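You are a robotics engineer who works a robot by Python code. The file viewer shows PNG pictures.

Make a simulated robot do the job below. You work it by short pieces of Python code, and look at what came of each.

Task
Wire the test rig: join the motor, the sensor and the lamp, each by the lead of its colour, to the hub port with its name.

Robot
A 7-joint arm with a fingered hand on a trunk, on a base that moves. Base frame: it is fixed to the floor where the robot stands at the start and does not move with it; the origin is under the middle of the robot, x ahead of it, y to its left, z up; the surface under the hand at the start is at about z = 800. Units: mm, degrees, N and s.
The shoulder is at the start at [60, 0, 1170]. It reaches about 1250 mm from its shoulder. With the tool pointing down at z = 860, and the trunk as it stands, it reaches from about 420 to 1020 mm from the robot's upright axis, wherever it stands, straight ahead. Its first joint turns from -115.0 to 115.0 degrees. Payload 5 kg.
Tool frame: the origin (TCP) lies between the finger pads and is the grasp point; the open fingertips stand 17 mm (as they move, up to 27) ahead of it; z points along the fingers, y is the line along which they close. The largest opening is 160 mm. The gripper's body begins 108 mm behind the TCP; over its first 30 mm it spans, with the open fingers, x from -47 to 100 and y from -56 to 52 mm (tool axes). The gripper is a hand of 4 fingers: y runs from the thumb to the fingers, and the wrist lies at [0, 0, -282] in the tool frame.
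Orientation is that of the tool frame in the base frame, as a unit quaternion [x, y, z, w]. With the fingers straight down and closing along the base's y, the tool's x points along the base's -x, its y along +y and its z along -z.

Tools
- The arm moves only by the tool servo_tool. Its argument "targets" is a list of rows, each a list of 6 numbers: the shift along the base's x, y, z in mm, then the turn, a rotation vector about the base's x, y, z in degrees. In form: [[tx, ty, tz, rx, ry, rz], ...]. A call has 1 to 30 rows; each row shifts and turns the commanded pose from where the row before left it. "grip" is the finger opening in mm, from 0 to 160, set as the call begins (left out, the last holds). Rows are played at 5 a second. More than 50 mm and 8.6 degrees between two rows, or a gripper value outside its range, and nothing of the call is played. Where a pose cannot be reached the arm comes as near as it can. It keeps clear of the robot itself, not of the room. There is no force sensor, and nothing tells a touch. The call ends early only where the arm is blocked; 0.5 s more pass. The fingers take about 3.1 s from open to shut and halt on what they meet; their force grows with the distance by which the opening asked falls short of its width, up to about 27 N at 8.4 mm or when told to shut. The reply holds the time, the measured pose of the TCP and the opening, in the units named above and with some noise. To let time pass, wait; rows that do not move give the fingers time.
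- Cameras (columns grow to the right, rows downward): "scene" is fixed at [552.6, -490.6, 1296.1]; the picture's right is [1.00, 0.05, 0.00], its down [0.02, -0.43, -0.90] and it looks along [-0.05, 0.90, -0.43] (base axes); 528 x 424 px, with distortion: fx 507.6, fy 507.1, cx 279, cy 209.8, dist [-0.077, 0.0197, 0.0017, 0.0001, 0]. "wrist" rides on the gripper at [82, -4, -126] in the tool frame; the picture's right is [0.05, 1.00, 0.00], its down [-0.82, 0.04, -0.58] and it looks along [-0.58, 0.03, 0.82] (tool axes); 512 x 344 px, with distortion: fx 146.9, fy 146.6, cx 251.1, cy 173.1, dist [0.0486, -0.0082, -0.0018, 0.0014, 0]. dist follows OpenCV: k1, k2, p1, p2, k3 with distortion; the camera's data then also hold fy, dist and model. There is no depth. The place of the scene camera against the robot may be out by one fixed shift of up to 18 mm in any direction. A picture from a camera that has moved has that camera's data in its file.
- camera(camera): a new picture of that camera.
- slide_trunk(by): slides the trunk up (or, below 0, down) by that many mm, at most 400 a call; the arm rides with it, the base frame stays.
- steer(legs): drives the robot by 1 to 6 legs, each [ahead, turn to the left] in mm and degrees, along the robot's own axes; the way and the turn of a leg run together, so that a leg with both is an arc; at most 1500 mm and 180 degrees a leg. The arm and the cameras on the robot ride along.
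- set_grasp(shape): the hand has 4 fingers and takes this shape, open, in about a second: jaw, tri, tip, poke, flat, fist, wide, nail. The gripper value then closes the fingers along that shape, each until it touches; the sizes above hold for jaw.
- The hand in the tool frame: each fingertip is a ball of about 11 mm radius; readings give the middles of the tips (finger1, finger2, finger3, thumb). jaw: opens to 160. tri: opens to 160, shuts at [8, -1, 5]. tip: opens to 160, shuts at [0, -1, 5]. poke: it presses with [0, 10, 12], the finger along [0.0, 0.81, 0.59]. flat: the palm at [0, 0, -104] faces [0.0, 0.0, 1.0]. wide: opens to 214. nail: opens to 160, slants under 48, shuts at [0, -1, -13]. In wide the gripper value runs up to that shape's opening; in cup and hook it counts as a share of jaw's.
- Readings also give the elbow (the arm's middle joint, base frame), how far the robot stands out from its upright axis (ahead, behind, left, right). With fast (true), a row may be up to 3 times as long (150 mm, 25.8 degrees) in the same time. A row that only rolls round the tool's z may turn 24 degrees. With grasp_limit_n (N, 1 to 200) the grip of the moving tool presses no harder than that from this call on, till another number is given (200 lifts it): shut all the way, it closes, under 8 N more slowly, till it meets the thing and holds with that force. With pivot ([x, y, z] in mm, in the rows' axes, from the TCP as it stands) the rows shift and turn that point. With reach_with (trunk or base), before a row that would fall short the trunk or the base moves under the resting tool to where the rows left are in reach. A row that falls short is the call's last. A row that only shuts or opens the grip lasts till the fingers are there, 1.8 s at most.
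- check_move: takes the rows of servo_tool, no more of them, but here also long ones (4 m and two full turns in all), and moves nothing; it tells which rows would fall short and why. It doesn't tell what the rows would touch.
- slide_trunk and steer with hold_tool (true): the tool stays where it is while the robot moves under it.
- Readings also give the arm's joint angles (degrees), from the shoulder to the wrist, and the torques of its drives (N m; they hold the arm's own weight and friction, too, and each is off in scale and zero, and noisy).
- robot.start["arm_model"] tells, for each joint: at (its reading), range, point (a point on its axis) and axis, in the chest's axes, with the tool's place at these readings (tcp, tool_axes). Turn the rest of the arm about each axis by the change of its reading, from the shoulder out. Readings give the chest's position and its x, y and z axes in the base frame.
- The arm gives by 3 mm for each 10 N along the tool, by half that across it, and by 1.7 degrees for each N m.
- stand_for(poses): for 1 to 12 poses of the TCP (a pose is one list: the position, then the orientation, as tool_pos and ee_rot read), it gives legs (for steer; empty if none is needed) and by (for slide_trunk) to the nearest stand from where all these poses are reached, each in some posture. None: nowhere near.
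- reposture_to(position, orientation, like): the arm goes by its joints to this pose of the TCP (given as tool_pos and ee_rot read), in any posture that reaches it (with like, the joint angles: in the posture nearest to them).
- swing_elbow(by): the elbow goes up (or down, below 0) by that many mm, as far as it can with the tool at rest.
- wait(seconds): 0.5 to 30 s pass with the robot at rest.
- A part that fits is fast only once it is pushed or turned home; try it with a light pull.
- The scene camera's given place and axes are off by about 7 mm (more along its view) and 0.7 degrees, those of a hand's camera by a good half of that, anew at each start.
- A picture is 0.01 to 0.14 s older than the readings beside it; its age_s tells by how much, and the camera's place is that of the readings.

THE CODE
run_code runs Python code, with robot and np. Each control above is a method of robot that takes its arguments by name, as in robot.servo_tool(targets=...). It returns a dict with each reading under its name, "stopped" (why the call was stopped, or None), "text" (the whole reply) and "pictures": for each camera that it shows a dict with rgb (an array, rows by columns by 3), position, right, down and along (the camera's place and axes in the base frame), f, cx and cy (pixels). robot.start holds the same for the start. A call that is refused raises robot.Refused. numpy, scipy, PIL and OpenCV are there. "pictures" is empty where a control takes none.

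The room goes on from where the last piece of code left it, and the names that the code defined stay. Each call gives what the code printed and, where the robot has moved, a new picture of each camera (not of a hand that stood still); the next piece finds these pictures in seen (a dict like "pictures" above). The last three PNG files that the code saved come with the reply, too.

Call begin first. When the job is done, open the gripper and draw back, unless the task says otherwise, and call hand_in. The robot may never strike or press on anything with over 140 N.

Request:
begin()

```text
The code runs in /workdir/runs/start0.
clock: 0.0
tool_pos: [490.3, 460.8, 1073.6]
ee_rot: [0.0, 1.0, 0.001, 0.0]
width: 160.0
shape: jaw
fingertips: [[29.8, 89.8, 6.8], [0.1, 89.6, 6.9], [-29.3, 90.4, 7.0], [-0.5, -92.0, 3.7]]
joint angles: [-29.4, 25.5, 22.3, 104.4, -11.9, 52.4, -33.0]
joint torques: [-1.08, -31.38, 2.19, -11.29, 0.01, -0.07, -0.18]
elbow: [271.5, 137.3, 1601.3]
trunk travel left (down, up): [-525.0, 465.0]
robot x, y, heading: [-1.7, -1.2, -0.1]
stands out: [556.0, 310.0, 563.0, 350.0]
chest position: [-0.9, 1.3, 1169.1]
chest axes: [[1.0, 0.0, -0.0001], [0.0, 1.0, -0.0002], [0.0001, 0.0002, 1.0]]
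at 0 s; pictures: scene, wrist
```

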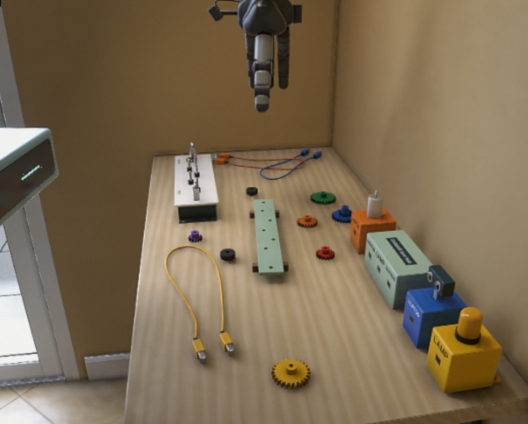

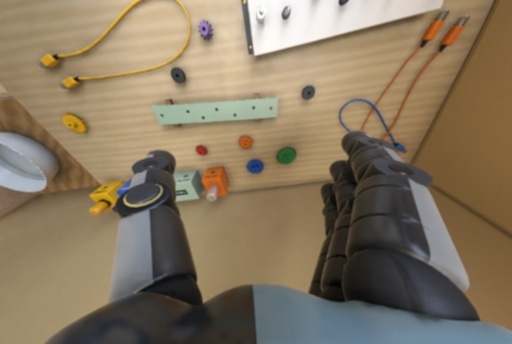

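```python
import numpy as np, cv2, json
from PIL import Image
print(robot.start.keys())
for k,v in robot.start.items():
    if k not in ('pictures','text'): print(k, v)
for c,p in robot.start['pictures'].items():
    print(c,{k:v for k,v in p.items() if k!='rgb'})
def save(rgb,name,s=3,box=None):
    im=Image.fromarray(rgb)
    if box: im=im.crop(box)
    im=im.resize((int(im.width*s),int(im.height*s)),Image.BICUBIC)
    im.save(name)
save(robot.start['pictures']['scene']['rgb'],'s.png',3)
save(robot.start['pictures']['wrist']['rgb'],'w.png',3)
```

```text
dict_keys(['stopped', 'text', 'clock', 'tool_pos', 'ee_rot', 'width', 'shape', 'fingertips', 'joint angles', 'joint torques', 'elbow', 'trunk travel left (down, up)', 'robot x, y, heading', 'stands out', 'chest position', 'chest axes', 'pictures', 'arm_model'])
stopped None
clock 0.0
tool_pos [490.3, 460.8, 1073.6]
ee_rot [0.0, 1.0, 0.001, 0.0]
width 160.0
shape jaw
fingertips [[29.8, 89.8, 6.8], [0.1, 89.6, 6.9], [-29.3, 90.4, 7.0], [-0.5, -92.0, 3.7]]
joint angles [-29.4, 25.5, 22.3, 104.4, -11.9, 52.4, -33.0]
joint torques [-1.08, -31.38, 2.19, -11.29, 0.01, -0.07, -0.18]
elbow [271.5, 137.3, 1601.3]
trunk travel left (down, up) [-525.0, 465.0]
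robot x, y, heading [-1.7, -1.2, -0.1]
stands out [556.0, 310.0, 563.0, 350.0]
chest position [-0.9, 1.3, 1169.1]
chest axes [[1.0, 0.0, -0.0001], [0.0, 1.0, -0.0002], [0.0001, 0.0002, 1.0]]
arm_model {'at': [-29.42, 25.5, 22.28, 104.37, -11.88, 52.41, -32.97], 'range': [[-112.0, 112.0], [-18.0, 155.0], [-147.0, 147.0], [2.0, 147.0], [-164.0, 164.0], [-115.0, 115.0], [-172.0, 172.0]], 'point': [[59.9, -0.3, -99.9], [59.9, -0.3, 0.1], [116.1, 31.4, 135.3], [270.5, 137.2, 433.5], [355.6, 252.0, 377.1], [490.7, 460.4, 186.0], [490.7, 460.4, 116.0]], 'axis': [[0.0001, 0.0002, -1.0], [-0.4912, 0.871, 0.0002], [0.3749, 0.2113, 0.9027], [-0.7526, 0.6379, 0.1633], [0.4313, 0.665, -0.6098], [-0.8389, 0.5442, 0.0001], [0.0, 0.0003, -1.0]], 'slides': [False, False, False, False, False, False, False], 'tcp': [490.7, 460.5, -95.7], 'tool_axes': [[-1.0, 0.0, 0.0], [0.0, 1.0, 0.0003], [0.0, 0.0003, -1.0]]}
scene {'position': array([ 552.6, -490.6, 1296.1]), 'right': array([0.9987, 0.0515, 0.    ]), 'down': array([ 0.0223, -0.4321, -0.9015]), 'along': array([-0.0464,  0.9003, -0.4327]), 'f': 507.6, 'cx': 279.0, 'cy': 209.8, 'fy': 507.1, 'dist': array([-0.077 ,  0.0197,  0.0017,  0.0001,  0.    ]), 'model': 'radial', 'age_s': 0.035}
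wrist {'position': array([ 408. ,  456.2, 1201.2]), 'right': array([-0.0511,  0.9987, -0.0014]), 'down': array([0.8147, 0.0425, 0.5783]), 'along': array([ 0.5776,  0.0284, -0.8158]), 'f': 146.9, 'cx': 251.1, 'cy': 173.1, 'fy': 146.6, 'dist': array([ 0.0486, -0.0082, -0.0018,  0.0014,  0.    ]), 'model': 'radial', 'age_s': 0.036}
at 0 s; pictures: s.png, w.png
```

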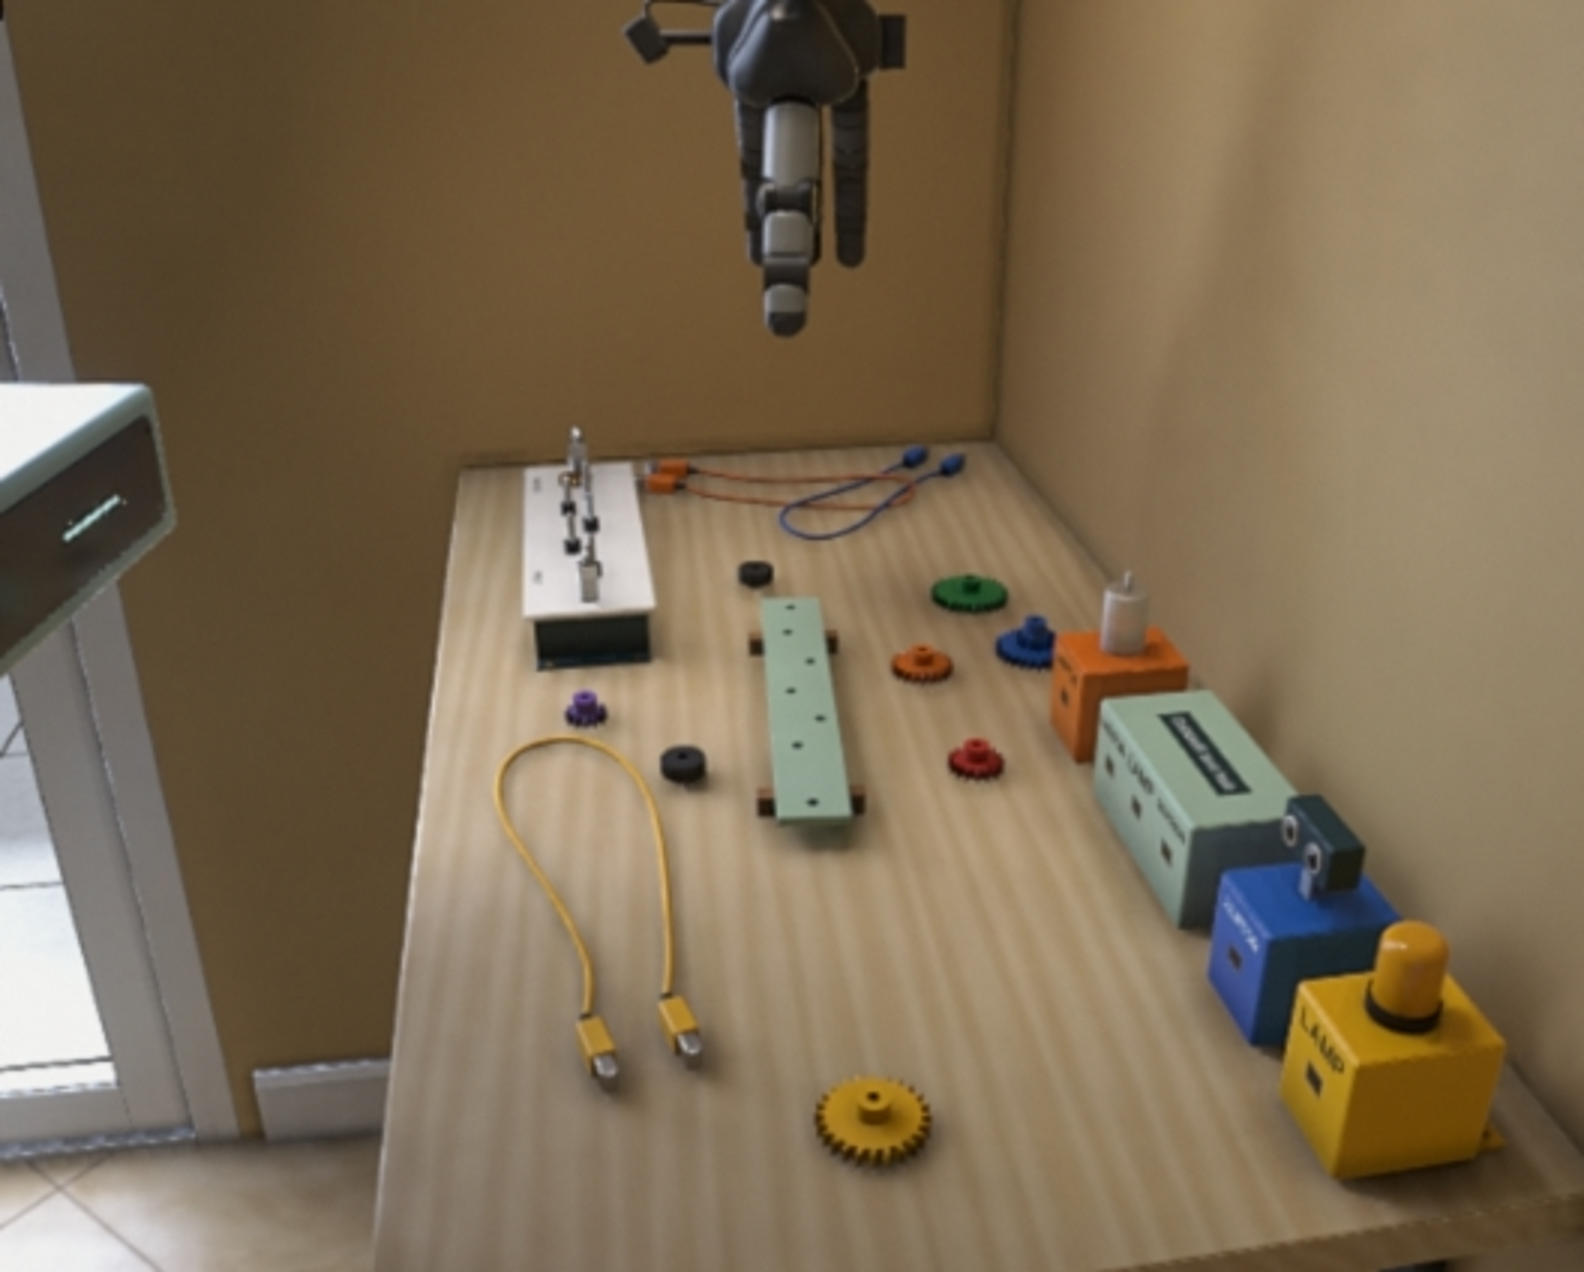

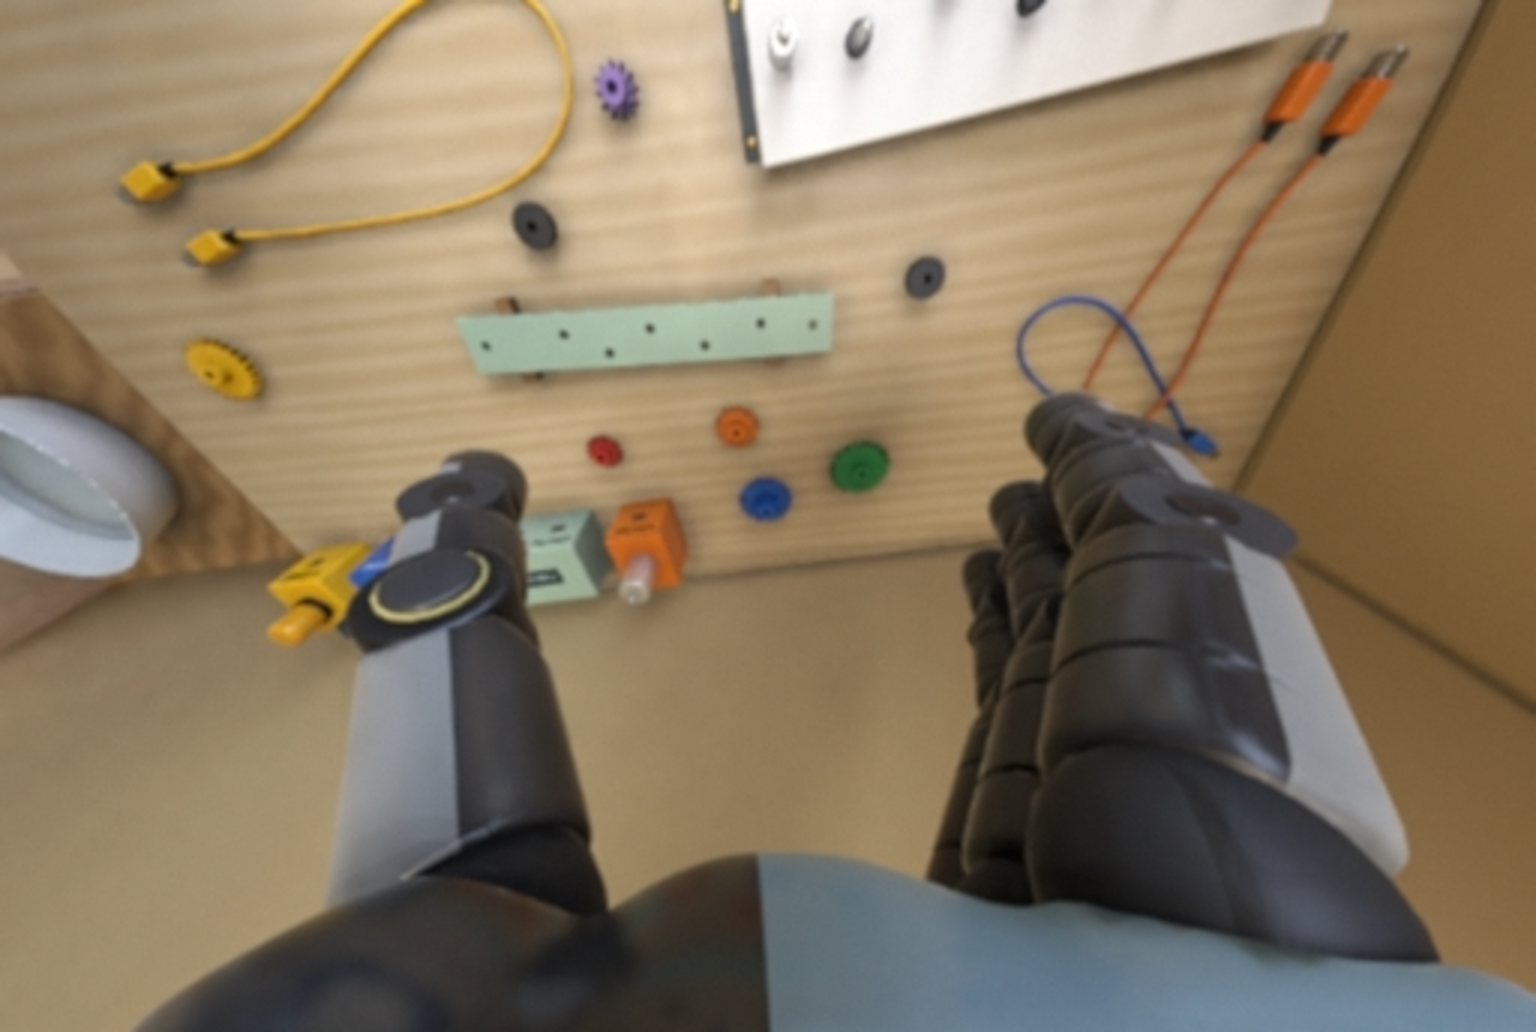

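```python
from scipy.spatial.transform import Rotation as Rot
np.set_printoptions(precision=1,suppress=True,linewidth=150)
def K(p): return np.array([[p['f'],0,p['cx']],[0,p['fy'],p['cy']],[0,0,1.]])
def Rc(p):
    M=np.array([p['right'],p['down'],p['along']],float).T
    u,s,vt=np.linalg.svd(M); return u@vt
def ray(p,u,v):
    x=cv2.undistortPointsIter(np.array([[[u,v]]],float),K(p),np.array(p['dist'],float),None,None,(cv2.TERM_CRITERIA_COUNT|cv2.TERM_CRITERIA_EPS,100,1e-9))[0,0]
    d=Rc(p)@np.array([x[0],x[1],1.]); return np.array(p['position'],float),d/np.linalg.norm(d)
def hit(p,u,v,val=800,ax=2):
    o,d=ray(p,u,v); return o+d*(val-o[ax])/d[ax]
def proj(p,P):
    P=np.atleast_2d(np.array(P,float))
    Q=(P-np.array(p['position']))@Rc(p)
    uv,_=cv2.projectPoints(Q.reshape(-1,1,3),np.zeros(3),np.zeros(3),K(p),np.array(p['dist'],float))
    return uv.reshape(-1,2)
def tri(obs):
    A=np.zeros((3,3));b=np.zeros(3);rs=[]
    for p,u,v in obs:
        o,d=ray(p,u,v);M=np.eye(3)-np.outer(d,d);A+=M;b+=M@o;rs.append((o,M))
    X=np.linalg.solve(A,b)
    return X,np.array([np.linalg.norm(M@(X-o)) for o,M in rs])
S0=robot.start['pictures']['scene'];W0=robot.start['pictures']['wrist']
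def f3(u,v,s=3): return ((u+0.5)/s-0.5,(v+0.5)/s-0.5)
pairs={'ygear':((873,1098),(212,373)),'black1':((683,757),(533,226)),'black2':((755,568),(926,277)),'purple':((586,696),(612,88)),
'hole1':((812,802),(486,346)),'hole7':((790,607),(812,324)),'red':((976,743),(602,457)),'green':((970,579),(861,472)),'motorshaft':((1128,574),(633,598)),
'yplug1':((594,1035),(148,182)),'yplug2':((677,1015),(210,247)),'oplug1':((660,484),(1300,92)),'oplug2':((674,467),(1358,108)),'bplug':((915,457),(1200,442)),'motorport':((1064,697),(640,517))}
for k,(a,b) in pairs.items():
    print(k,tri([(S0,*f3(*a)),(W0,*f3(*b))]), hit(S0,*f3(*a),805))
for k,a in {'tableFL':(460,468),'tableFR':(995,443),'tableNL':(375,1265),'tNR':(1583,1150),'lampbot':(1340,1177),'lampbot2':(1283,1100),'lampbot3':(1478,1157),'sensbot':(1256,1045),'sensbot2':(1210,980),'hubbot':(1180,928),'hubbot2':(1095,795),'motbot':(1077,760),'motbot2':(1052,725),'bplug2':(952,466)}.items():
    print(k,hit(S0,*f3(*a),800))
```

```text
ygear (array([546.5,  20. , 824.8]), array([4.9, 4.9])) [541.3  39.6 805. ]
black1 (array([424.5, 302.3, 828. ]), array([6.8, 6.8])) [411.1 340.3 805. ]
black2 (array([440. , 579.7, 834.9]), array([6.5, 6.5])) [426.3 645.3 805. ]
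purple (array([353.1, 367.3, 832.1]), array([7.8, 7.8])) [332.8 418.6 805. ]
hole1 (array([505.6, 249. , 833.2]), array([6.1, 6.1])) [496.6 291.1 805. ]
hole7 (array([473.2, 501.7, 839. ]), array([6.5, 6.5])) [460.9 571.  805. ]
red (array([599.5, 324.2, 832.4]), array([4.7, 4.7])) [597.6 367.8 805. ]
green (array([601.1, 564.4, 836.8]), array([3.8, 3.8])) [600.8 632.  805. ]
motorshaft (array([686.4, 365.3, 928.6]), array([1.7, 1.7])) [729.2 649.1 805. ]
yplug1 (array([418.7,  55.4, 822.4]), array([7.6, 7.6])) [405.7  75.2 805. ]
yplug2 (array([454.3,  72.2, 822.6]), array([6.8, 6.8])) [443.6  92.2 805. ]
oplug1 (array([338.9, 769.6, 831. ]), array([9.1, 9.1])) [317.4 839.  805. ]
oplug2 (array([345.8, 804.4, 835. ]), array([8.5, 8.5])) [323.5 886.8 805. ]
bplug (array([558.8, 847.2, 835.8]), array([4.8, 4.8])) [555.  927.6 805. ]
motorport (array([654.3, 357. , 848.7]), array([4.3, 4.3])) [659.7 434.  805. ]
tableFL [112.  889.3 800. ]
tableFR [636. 990. 800.]
tableNL [341.9 -64.1 800. ]
tNR [859.3  23.6 800. ]
lampbot [745.7   4.4 800. ]
lampbot2 [730.5  51.6 800. ]
lampbot3 [810.3  18.1 800. ]
sensbot [725.1  89.3 800. ]
sensbot2 [710.9 138.3 800. ]
hubbot [701.9 182.  800. ]
hubbot2 [669.5 315.8 800. ]
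motbot [662.2 357.8 800. ]
motbot2 [649.6 403.2 800. ]
bplug2 [591.2 917.3 800. ]
at 0 s; pictures: none, as the robot has not moved
```

```python
import pickle,time
R_DOWN=Rot.from_quat([0,1,0,0])
cmd={'p':np.array(robot.start['tool_pos'],float),'R':Rot.from_quat(robot.start['ee_rot'])}
cmd['p']=np.array([490.5,460.6,1073.5]);cmd['R']=R_DOWN
last=robot.start
def ori(yaw=0,pitch=0,roll=0):
    # yaw about base z; pitch>0 tilts the fingers toward the heading; roll about heading
    return Rot.from_euler('z',yaw,degrees=True)*Rot.from_euler('x',roll,degrees=True)*Rot.from_euler('y',-pitch,degrees=True)*R_DOWN
def rows_to(p0,R0,p,R,step=40,astep=7):
    dp=np.array(p,float)-p0; rv=(R*R0.inv()).as_rotvec(degrees=True)
    n=max(1,int(np.ceil(max(np.linalg.norm(dp)/step,np.linalg.norm(rv)/astep))))
    return [list(dp/n)+list(rv/n)]*n
def play(rows,**kw):
    global last
    for i in range(0,len(rows),30):
        ch=[[float(x) for x in r] for r in rows[i:i+30]]
        last=robot.servo_tool(targets=ch,**kw)
        for r in ch:
            cmd['p']=cmd['p']+np.array(r[:3]);cmd['R']=Rot.from_rotvec(r[3:],degrees=True)*cmd['R']
        if last['stopped']:
            print('STOPPED',last['stopped']); 
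            cmd['p']=np.array(last['tool_pos']);cmd['R']=Rot.from_quat(last['ee_rot'])
            return False
    return True
def go(p=None,R=None,step=40,astep=7,verbose=True,**kw):
    p=cmd['p'] if p is None else np.array(p,float); R=cmd['R'] if R is None else R
    ok=play(rows_to(cmd['p'],cmd['R'],p,R,step,astep),**kw)
    if verbose: status()
    return ok
def status():
    e=np.array(last['tool_pos'])-cmd['p']; er=(Rot.from_quat(last['ee_rot'])*cmd['R'].inv()).as_rotvec(degrees=True)
    print('t',last['clock'],'pos',last['tool_pos'],'err',e,'rerr',er,'w',last['width'],'q',last['joint angles'])
def chk(p,R):
    dp=np.array(p,float)-cmd['p']; rv=(R*cmd['R'].inv()).as_rotvec(degrees=True)
    r=robot.check_move(targets=[[float(x) for x in list(dp)+list(rv)]]); print(r['text'])
shots={}
def snap(name,cam='wrist',n=4):
    rs=[robot.camera(camera=cam) for i in range(n)]
    ps=[r['pictures'][cam] for r in rs]
    p=dict(ps[0]); p['rgb']=np.clip(np.mean([q['rgb'].astype(float) for q in ps],0)+0.5,0,255).astype(np.uint8)
    for k in ('position','right','down','along'): p[k]=np.mean([q[k] for q in ps],0)
    if 'tool_pos' in rs[0]:
        p['tp']=np.mean([r['tool_pos'] for r in rs],0); p['tR']=Rot.from_quat([r['ee_rot'] for r in rs]).mean()
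    else:
        p['tp']=np.array(last['tool_pos']);p['tR']=Rot.from_quat(last['ee_rot'])
    p['cp']=cmd['p'].copy();p['cR']=cmd['R']
    shots[name]=p
    return p
r=robot.camera(camera='wrist');print(r.keys());print(r['text'])
for i in range(4):
    r=robot.camera(camera='wrist');print(r['pictures']['wrist']['position'],r['pictures']['wrist']['along']*100,r.get('tool_pos'),r.get('clock'))
snap('w0');snap('s0','scene',8)
go([520,200,1050],ori(13))
snap('w1')
save(shots['w1']['rgb'],'w1.png',3)
print(last['text'])
```

```text
dict_keys(['stopped', 'text', 'taken', 'pictures'])
taken
[ 408.   456.2 1201.2] [ 57.8   2.8 -81.6] None None
[ 408.   456.2 1201.2] [ 57.8   2.8 -81.6] None None
[ 408.   456.2 1201.2] [ 57.8   2.8 -81.6] None None
[ 408.   456.2 1201.2] [ 57.8   2.8 -81.6] None None
t 1.9 pos [522.1, 200.5, 1049.2] err [ 2.1  0.5 -0.8] rerr [ 0.1  0.2 -0.1] w 160.0 q [-3.8, 15.0, 22.0, 123.9, -7.9, 42.6, -71.8]
clock: 1.9
tool_pos: [522.1, 200.5, 1049.2]
ee_rot: [-0.112, 0.994, 0.001, -0.002]
width: 160.0
shape: jaw
fingertips: [[30.4, 90.0, 6.4], [0.0, 90.4, 6.0], [-30.3, 90.5, 6.0], [-0.5, -92.0, 3.7]]
joint angles: [-3.8, 15.0, 22.0, 123.9, -7.9, 42.6, -71.8]
joint torques: [1.06, -21.95, 0.67, -10.91, 0.03, 0.16, -0.24]
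elbow: [228.7, 28.8, 1642.9]
joints allow a turn about the tool's z of: [310.0, -150.0]
trunk travel left (down, up): [-525.0, 465.0]
robot x, y, heading: [-1.7, -1.2, -0.1]
stands out: [592.0, 310.0, 373.0, 350.0]
chest position: [-0.9, 1.4, 1169.1]
chest axes: [[1.0, 0.0001, -0.0001], [-0.0001, 1.0, -0.0004], [0.0001, 0.0004, 1.0]]
at 2 s; pictures: scene, wrist, w1.png
```

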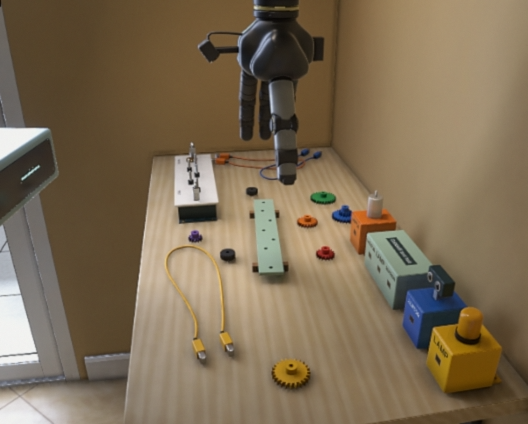

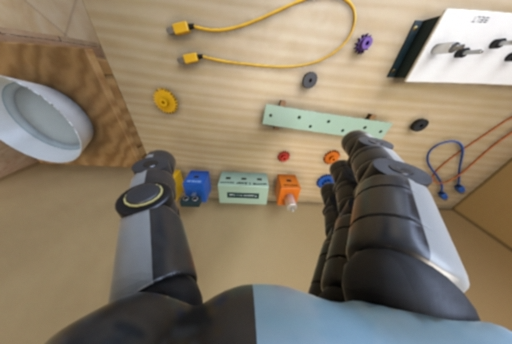

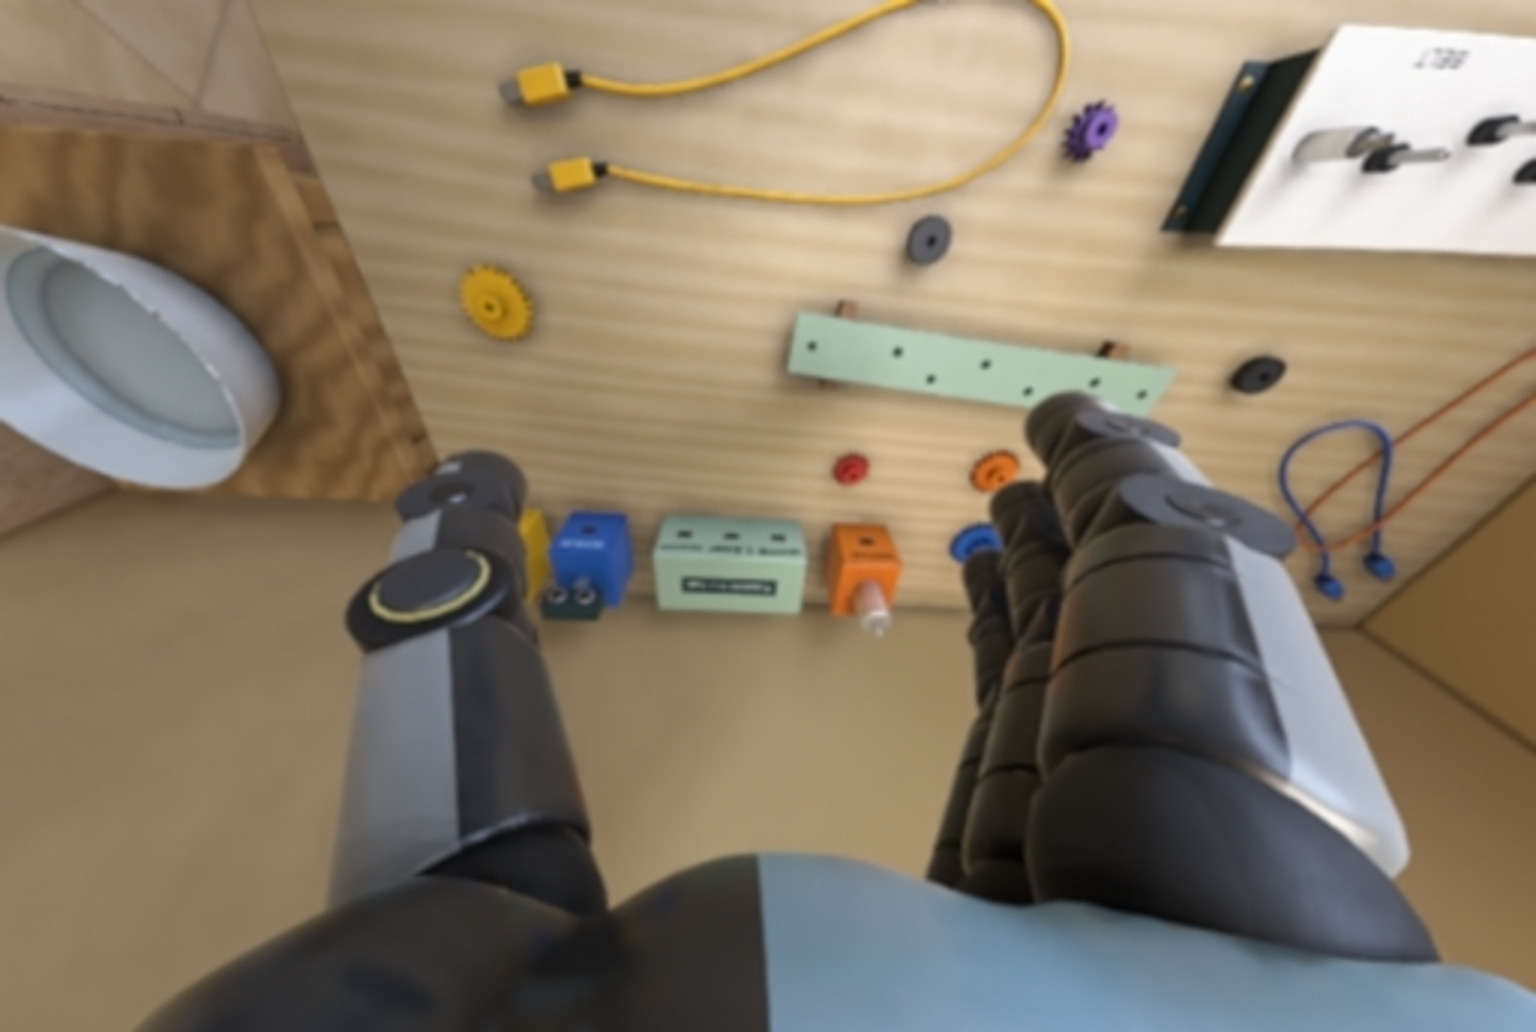

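```python
a=robot.camera(camera='wrist')['pictures']['wrist']['rgb'].astype(float);b=robot.camera(camera='wrist')['pictures']['wrist']['rgb'].astype(float)
print('noise',(a-b).std())
go([560,230,950],ori(13));last=robot.wait(seconds=0.5);status()
snap('w2');save(shots['w2']['rgb'],'w2.png',3)
go([600,240,910],ori(13,25));last=robot.wait(seconds=0.5);status()
snap('w3');save(shots['w3']['rgb'],'w3.png',3)
snap('s3','scene');
```

```text
noise 1.5050970903523129
t 3.0 pos [559.8, 230.9, 950.9] err [-0.2  0.9  0.9] rerr [-0.   0.2 -0.3] w 160.0 q [-9.4, 28.2, 18.4, 119.9, -15.2, 34.4, -64.4]
t 3.5 pos [560.2, 230.7, 950.3] err [0.2 0.7 0.3] rerr [-0.   0.2 -0.1] w 160.0 q [-9.4, 28.1, 18.3, 120.1, -15.2, 34.2, -64.4]
t 5.1 pos [599.4, 240.7, 909.7] err [-0.6  0.7 -0.3] rerr [0.3 0.  0.1] w 160.0 q [-42.5, 30.3, -18.2, 131.5, -29.7, -5.7, -44.1]
t 5.6 pos [599.7, 239.1, 909.6] err [-0.3 -0.9 -0.4] rerr [-0.   0.  -0.2] w 160.0 q [-43.1, 30.4, -18.8, 131.6, -29.5, -5.7, -44.2]
at 6 s; pictures: scene, wrist, w2.png, w3.png
```

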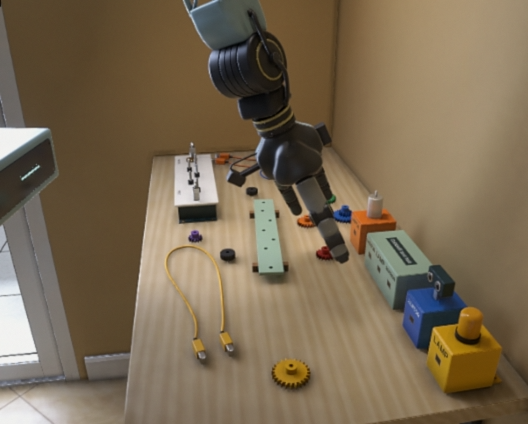

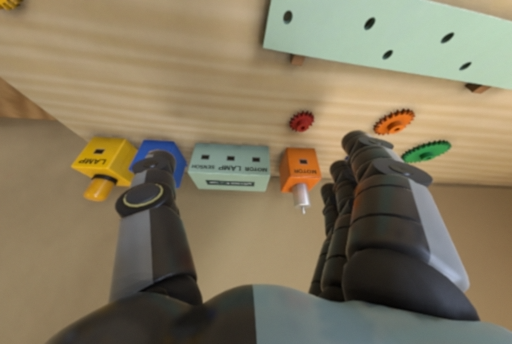

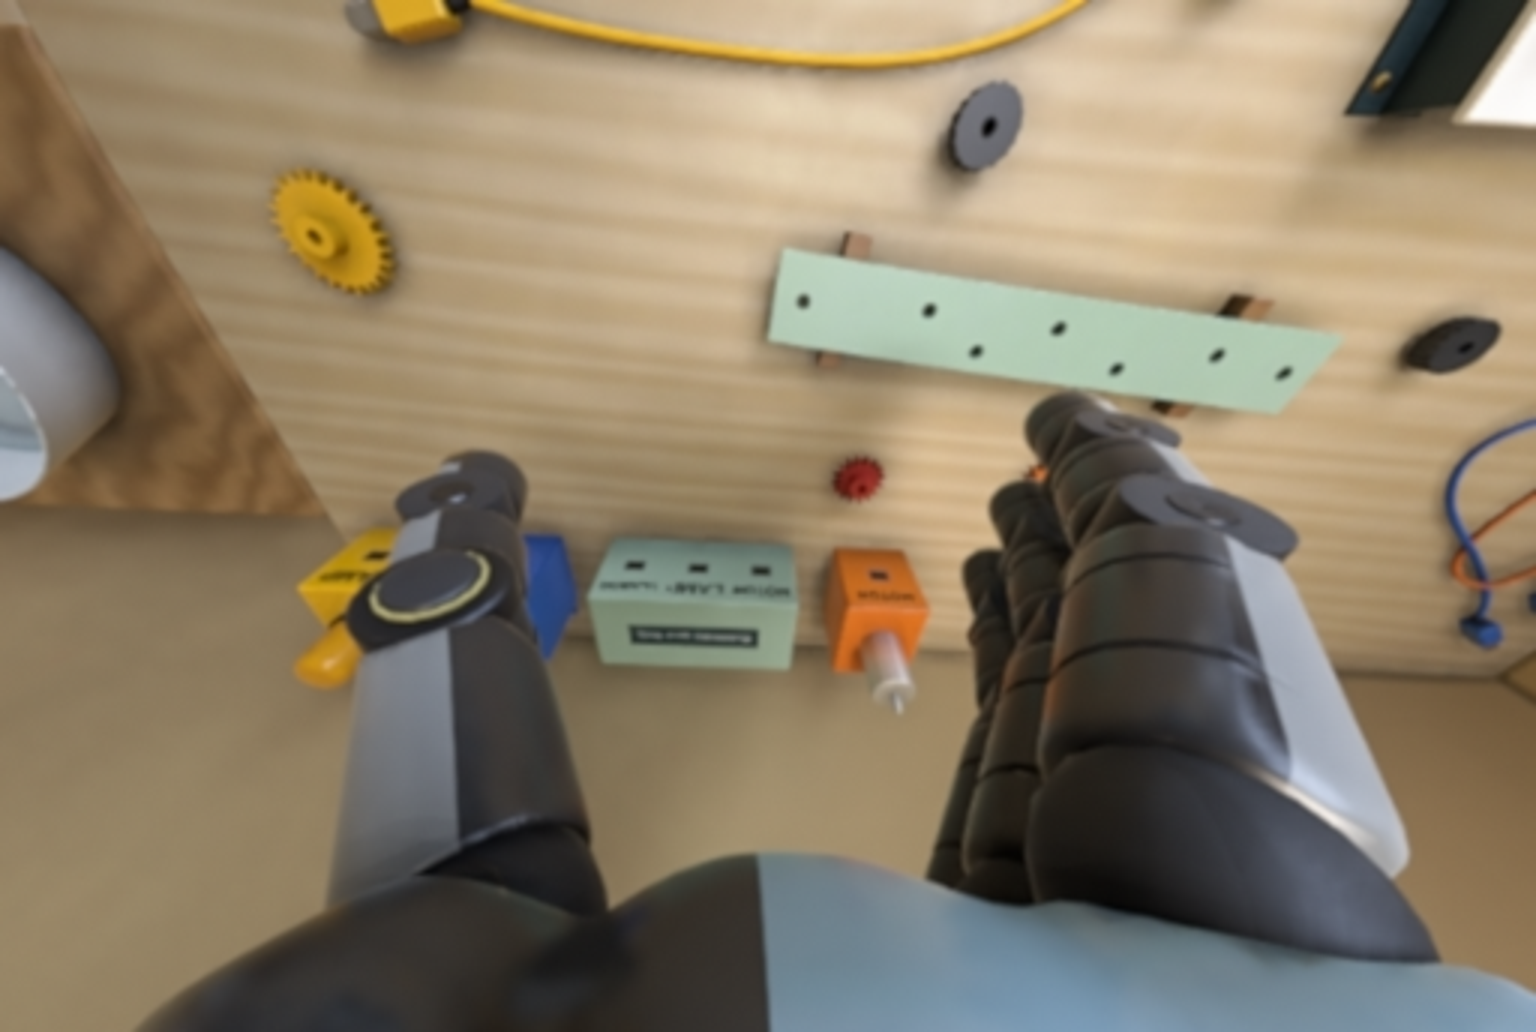

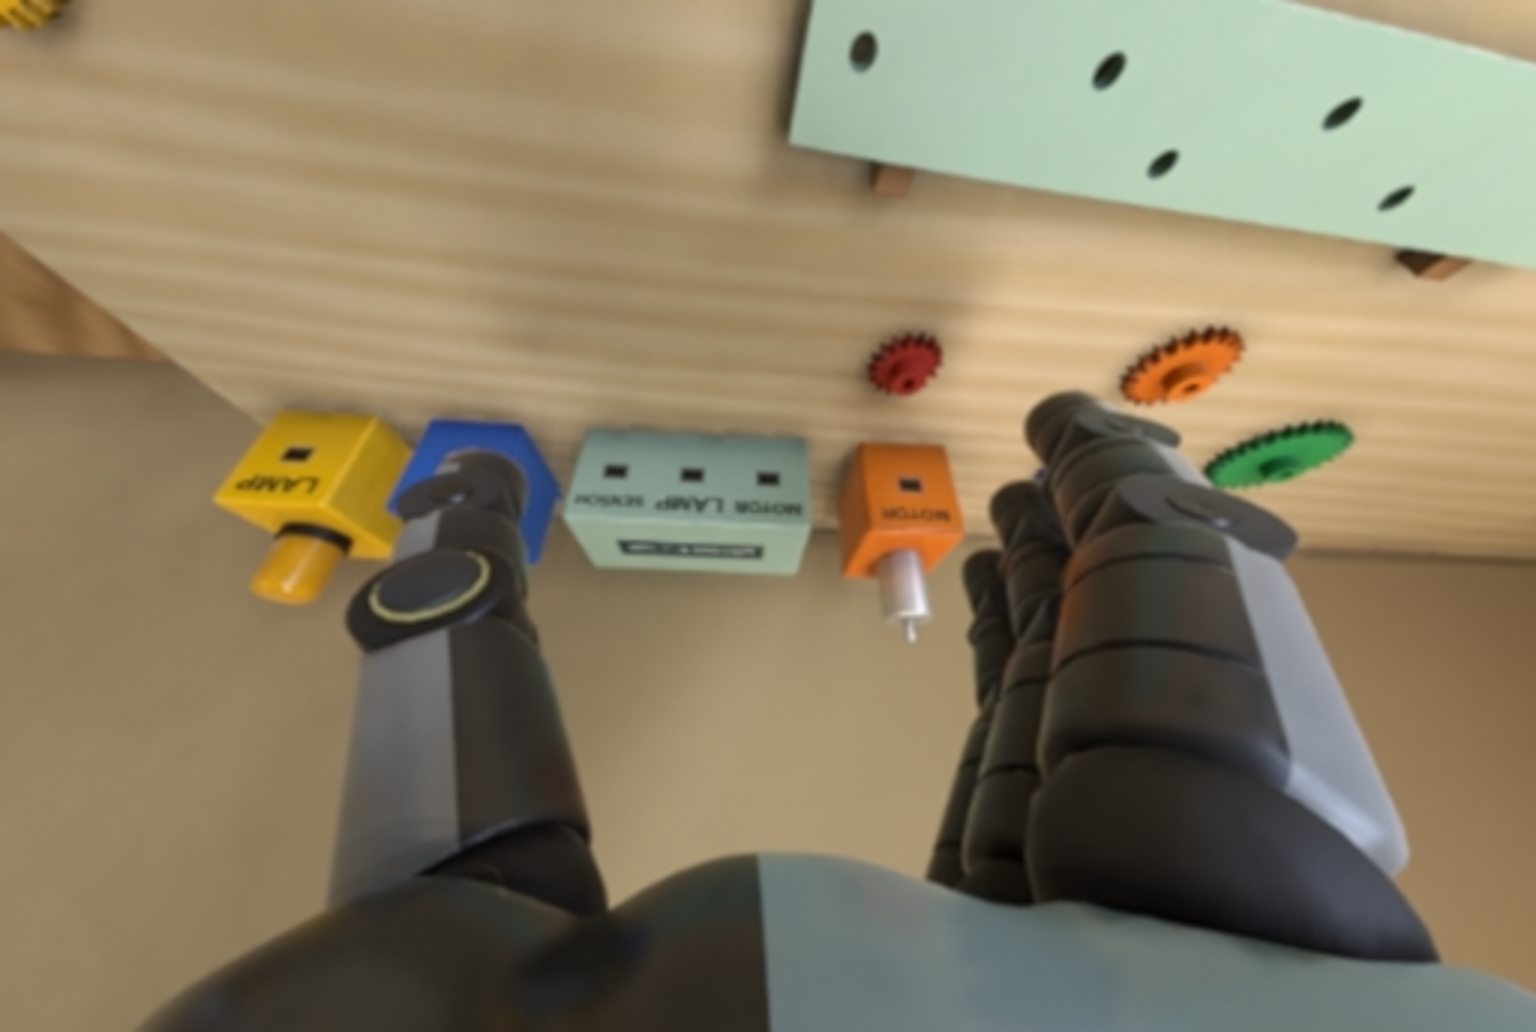

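```python
def rot180(p,name,s=3,box=None):
    im=Image.fromarray(p['rgb'])
    if box: im=im.crop(box)
    im=im.resize((int(im.width*s),int(im.height*s)),Image.BICUBIC).rotate(180); im.save(name)
go([540,150,960],ori(13,10))
last=robot.set_grasp(shape='tip');print(last['fingertips'],last['width'])
play([[0]*6],grip=40);play([[0]*6]*3);print(last['fingertips'],last['width'])
last=robot.wait(seconds=0.5)
snap('w4');save(shots['w4']['rgb'],'w4.png',3)
snap('s4','scene');save(shots['s4']['rgb'],'s4.png',3)
```

```text
t 7.1 pos [537.6, 152.0, 961.2] err [-2.4  2.   1.2] rerr [-0.1 -0.2  0.1] w 160.0 q [-9.5, 19.1, 9.6, 133.8, -13.8, 17.7, -72.0]
[[30.1, 123.6, -14.4], [0.0, 90.4, 6.0], [-29.5, 122.5, -14.2], [-0.5, -93.2, 3.8]] 160.0
[[30.6, 118.4, -9.1], [-0.6, 29.9, 6.2], [-30.2, 116.9, -9.1], [0.1, -32.8, 4.1]] 38.8
at 13 s; pictures: scene, wrist, w4.png, s4.png
```

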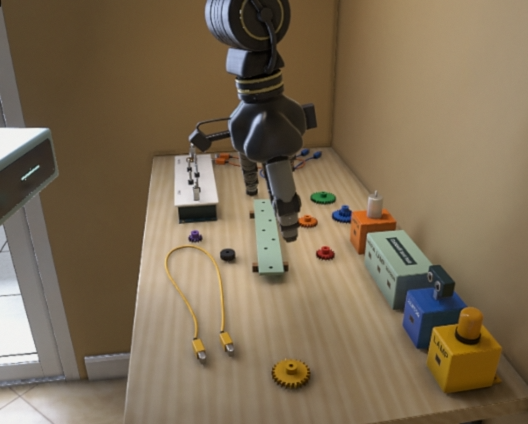

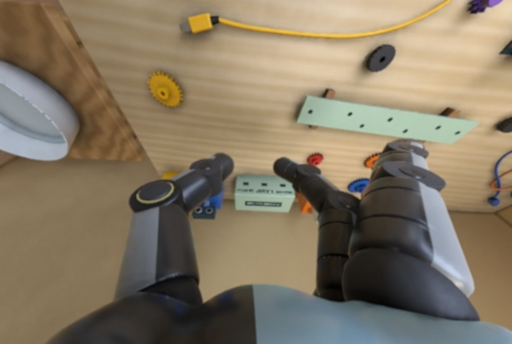

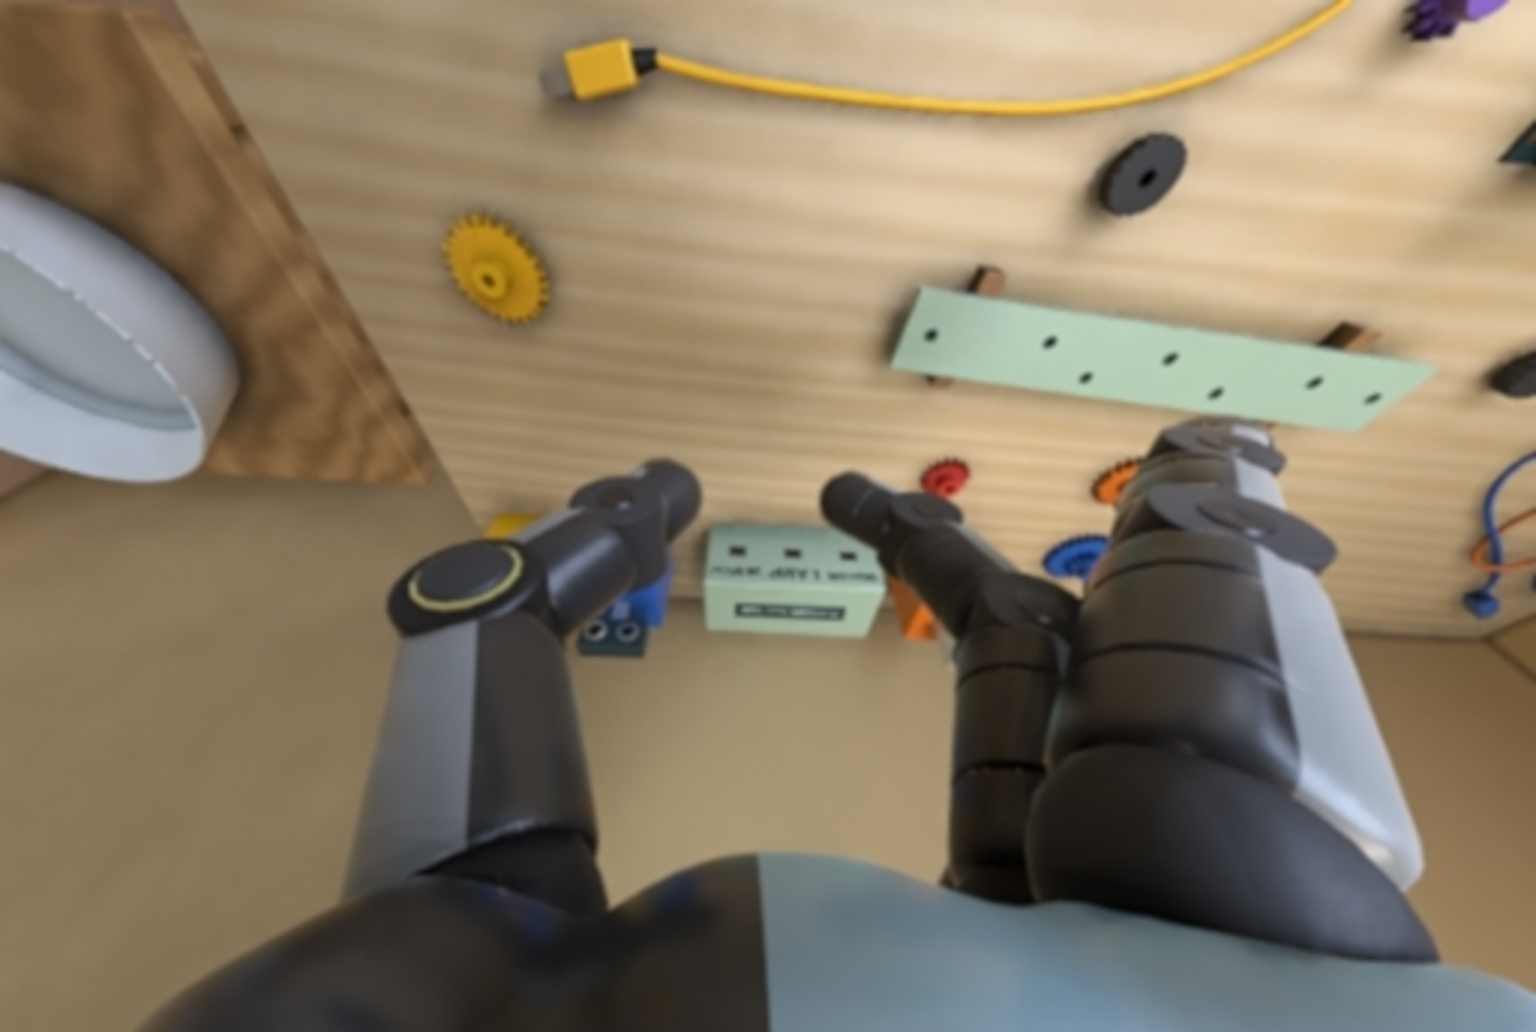

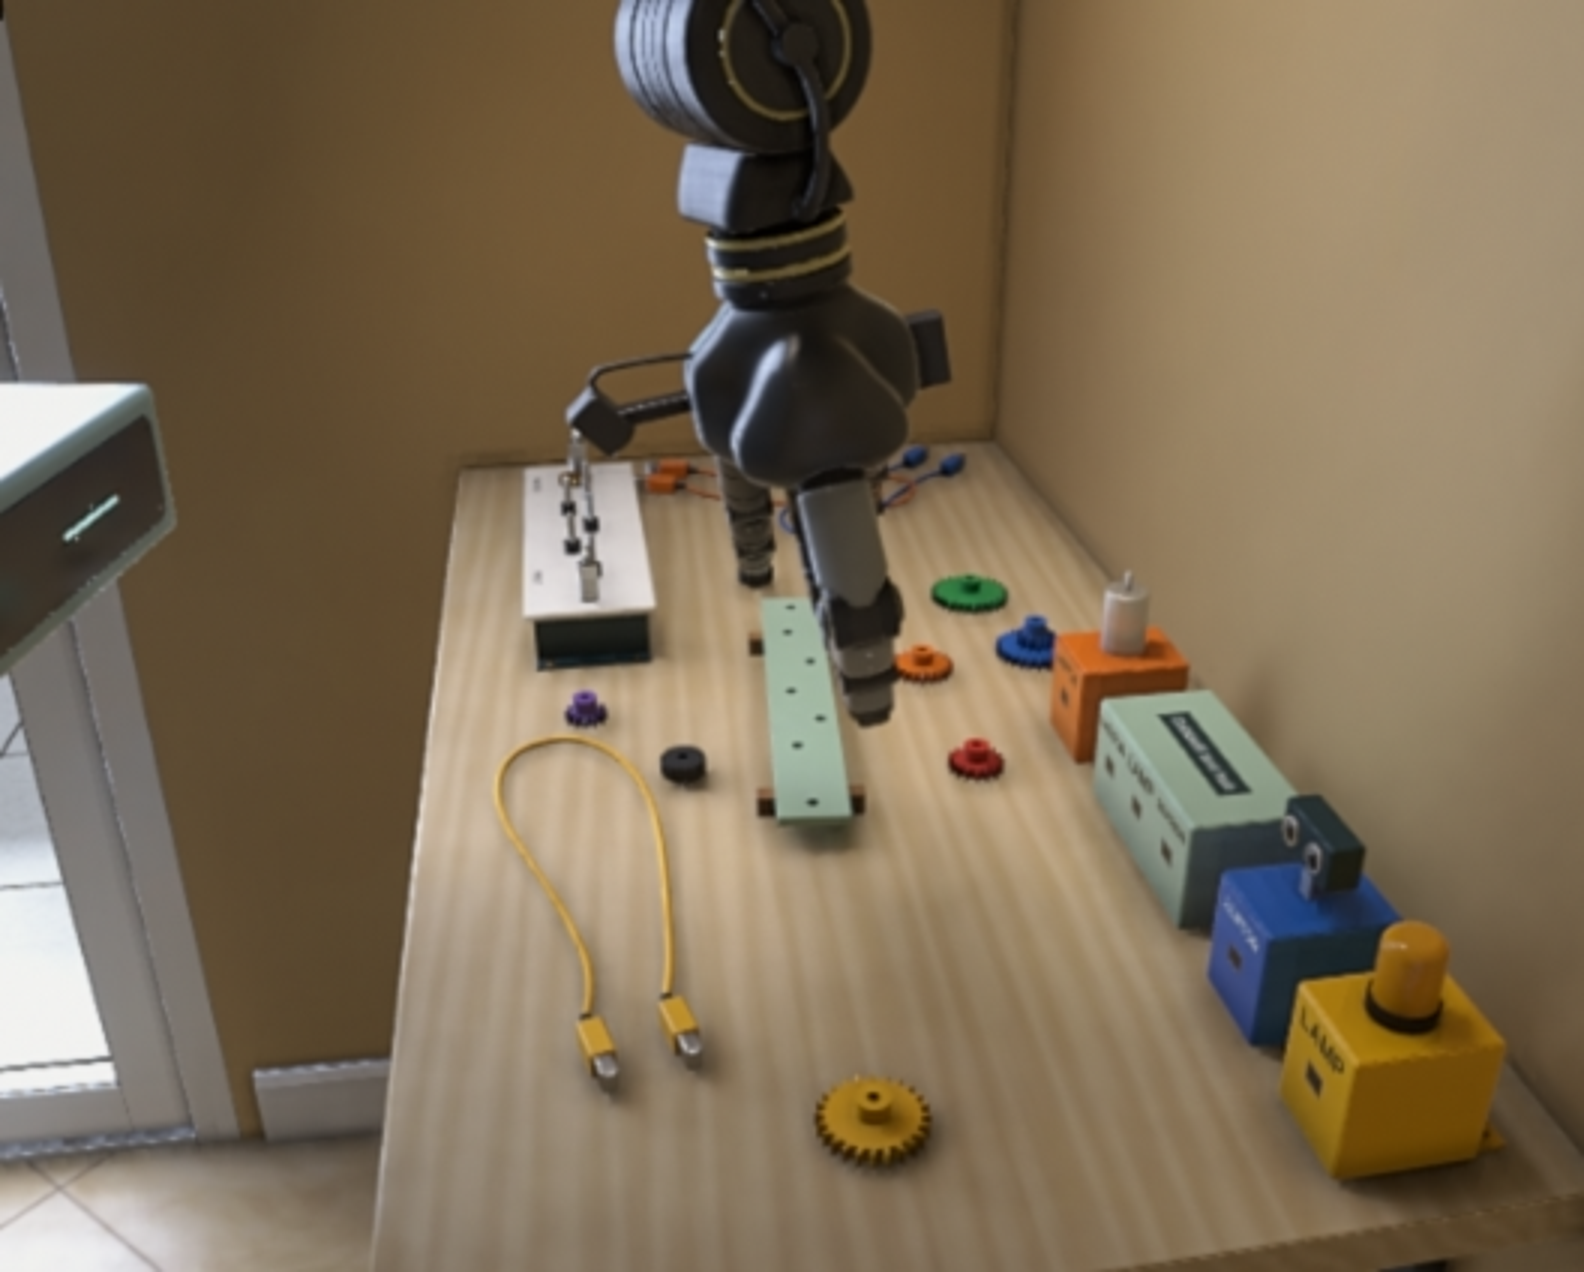

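```python
def settle(t=0.6):
    global last
    last=robot.wait(seconds=t)
go([500,200,980],ori(-70,0));settle();snap('w5');save(shots['w5']['rgb'],'w5.png',3)
go([460,100,890],ori(-70,0));settle();snap('w6');save(shots['w6']['rgb'],'w6.png',3)
go([500,60,880],ori(13,0));settle();snap('w7');save(shots['w7']['rgb'],'w7.png',3)
```

```text
t 15.7 pos [500.0, 200.5, 980.5] err [0.  0.5 0.5] rerr [ 0.1 -0.3 -0. ] w 38.8 q [-31.7, 18.8, -8.1, 129.2, 4.8, 32.0, -0.1]
t 17.5 pos [458.5, 99.1, 891.3] err [-1.5 -0.9  1.3] rerr [ 0.2 -0.1  0.2] w 38.8 q [-19.1, 24.8, -5.8, 140.2, 9.8, 15.1, -15.8]
t 20.9 pos [501.1, 61.3, 881.5] err [1.1 1.3 1.5] rerr [-0.   0.   0.2] w 38.8 q [4.8, 28.7, 14.2, 135.4, -22.3, 18.0, -74.0]
at 22 s; pictures: scene, wrist, w5.png, w6.png, w7.png
```

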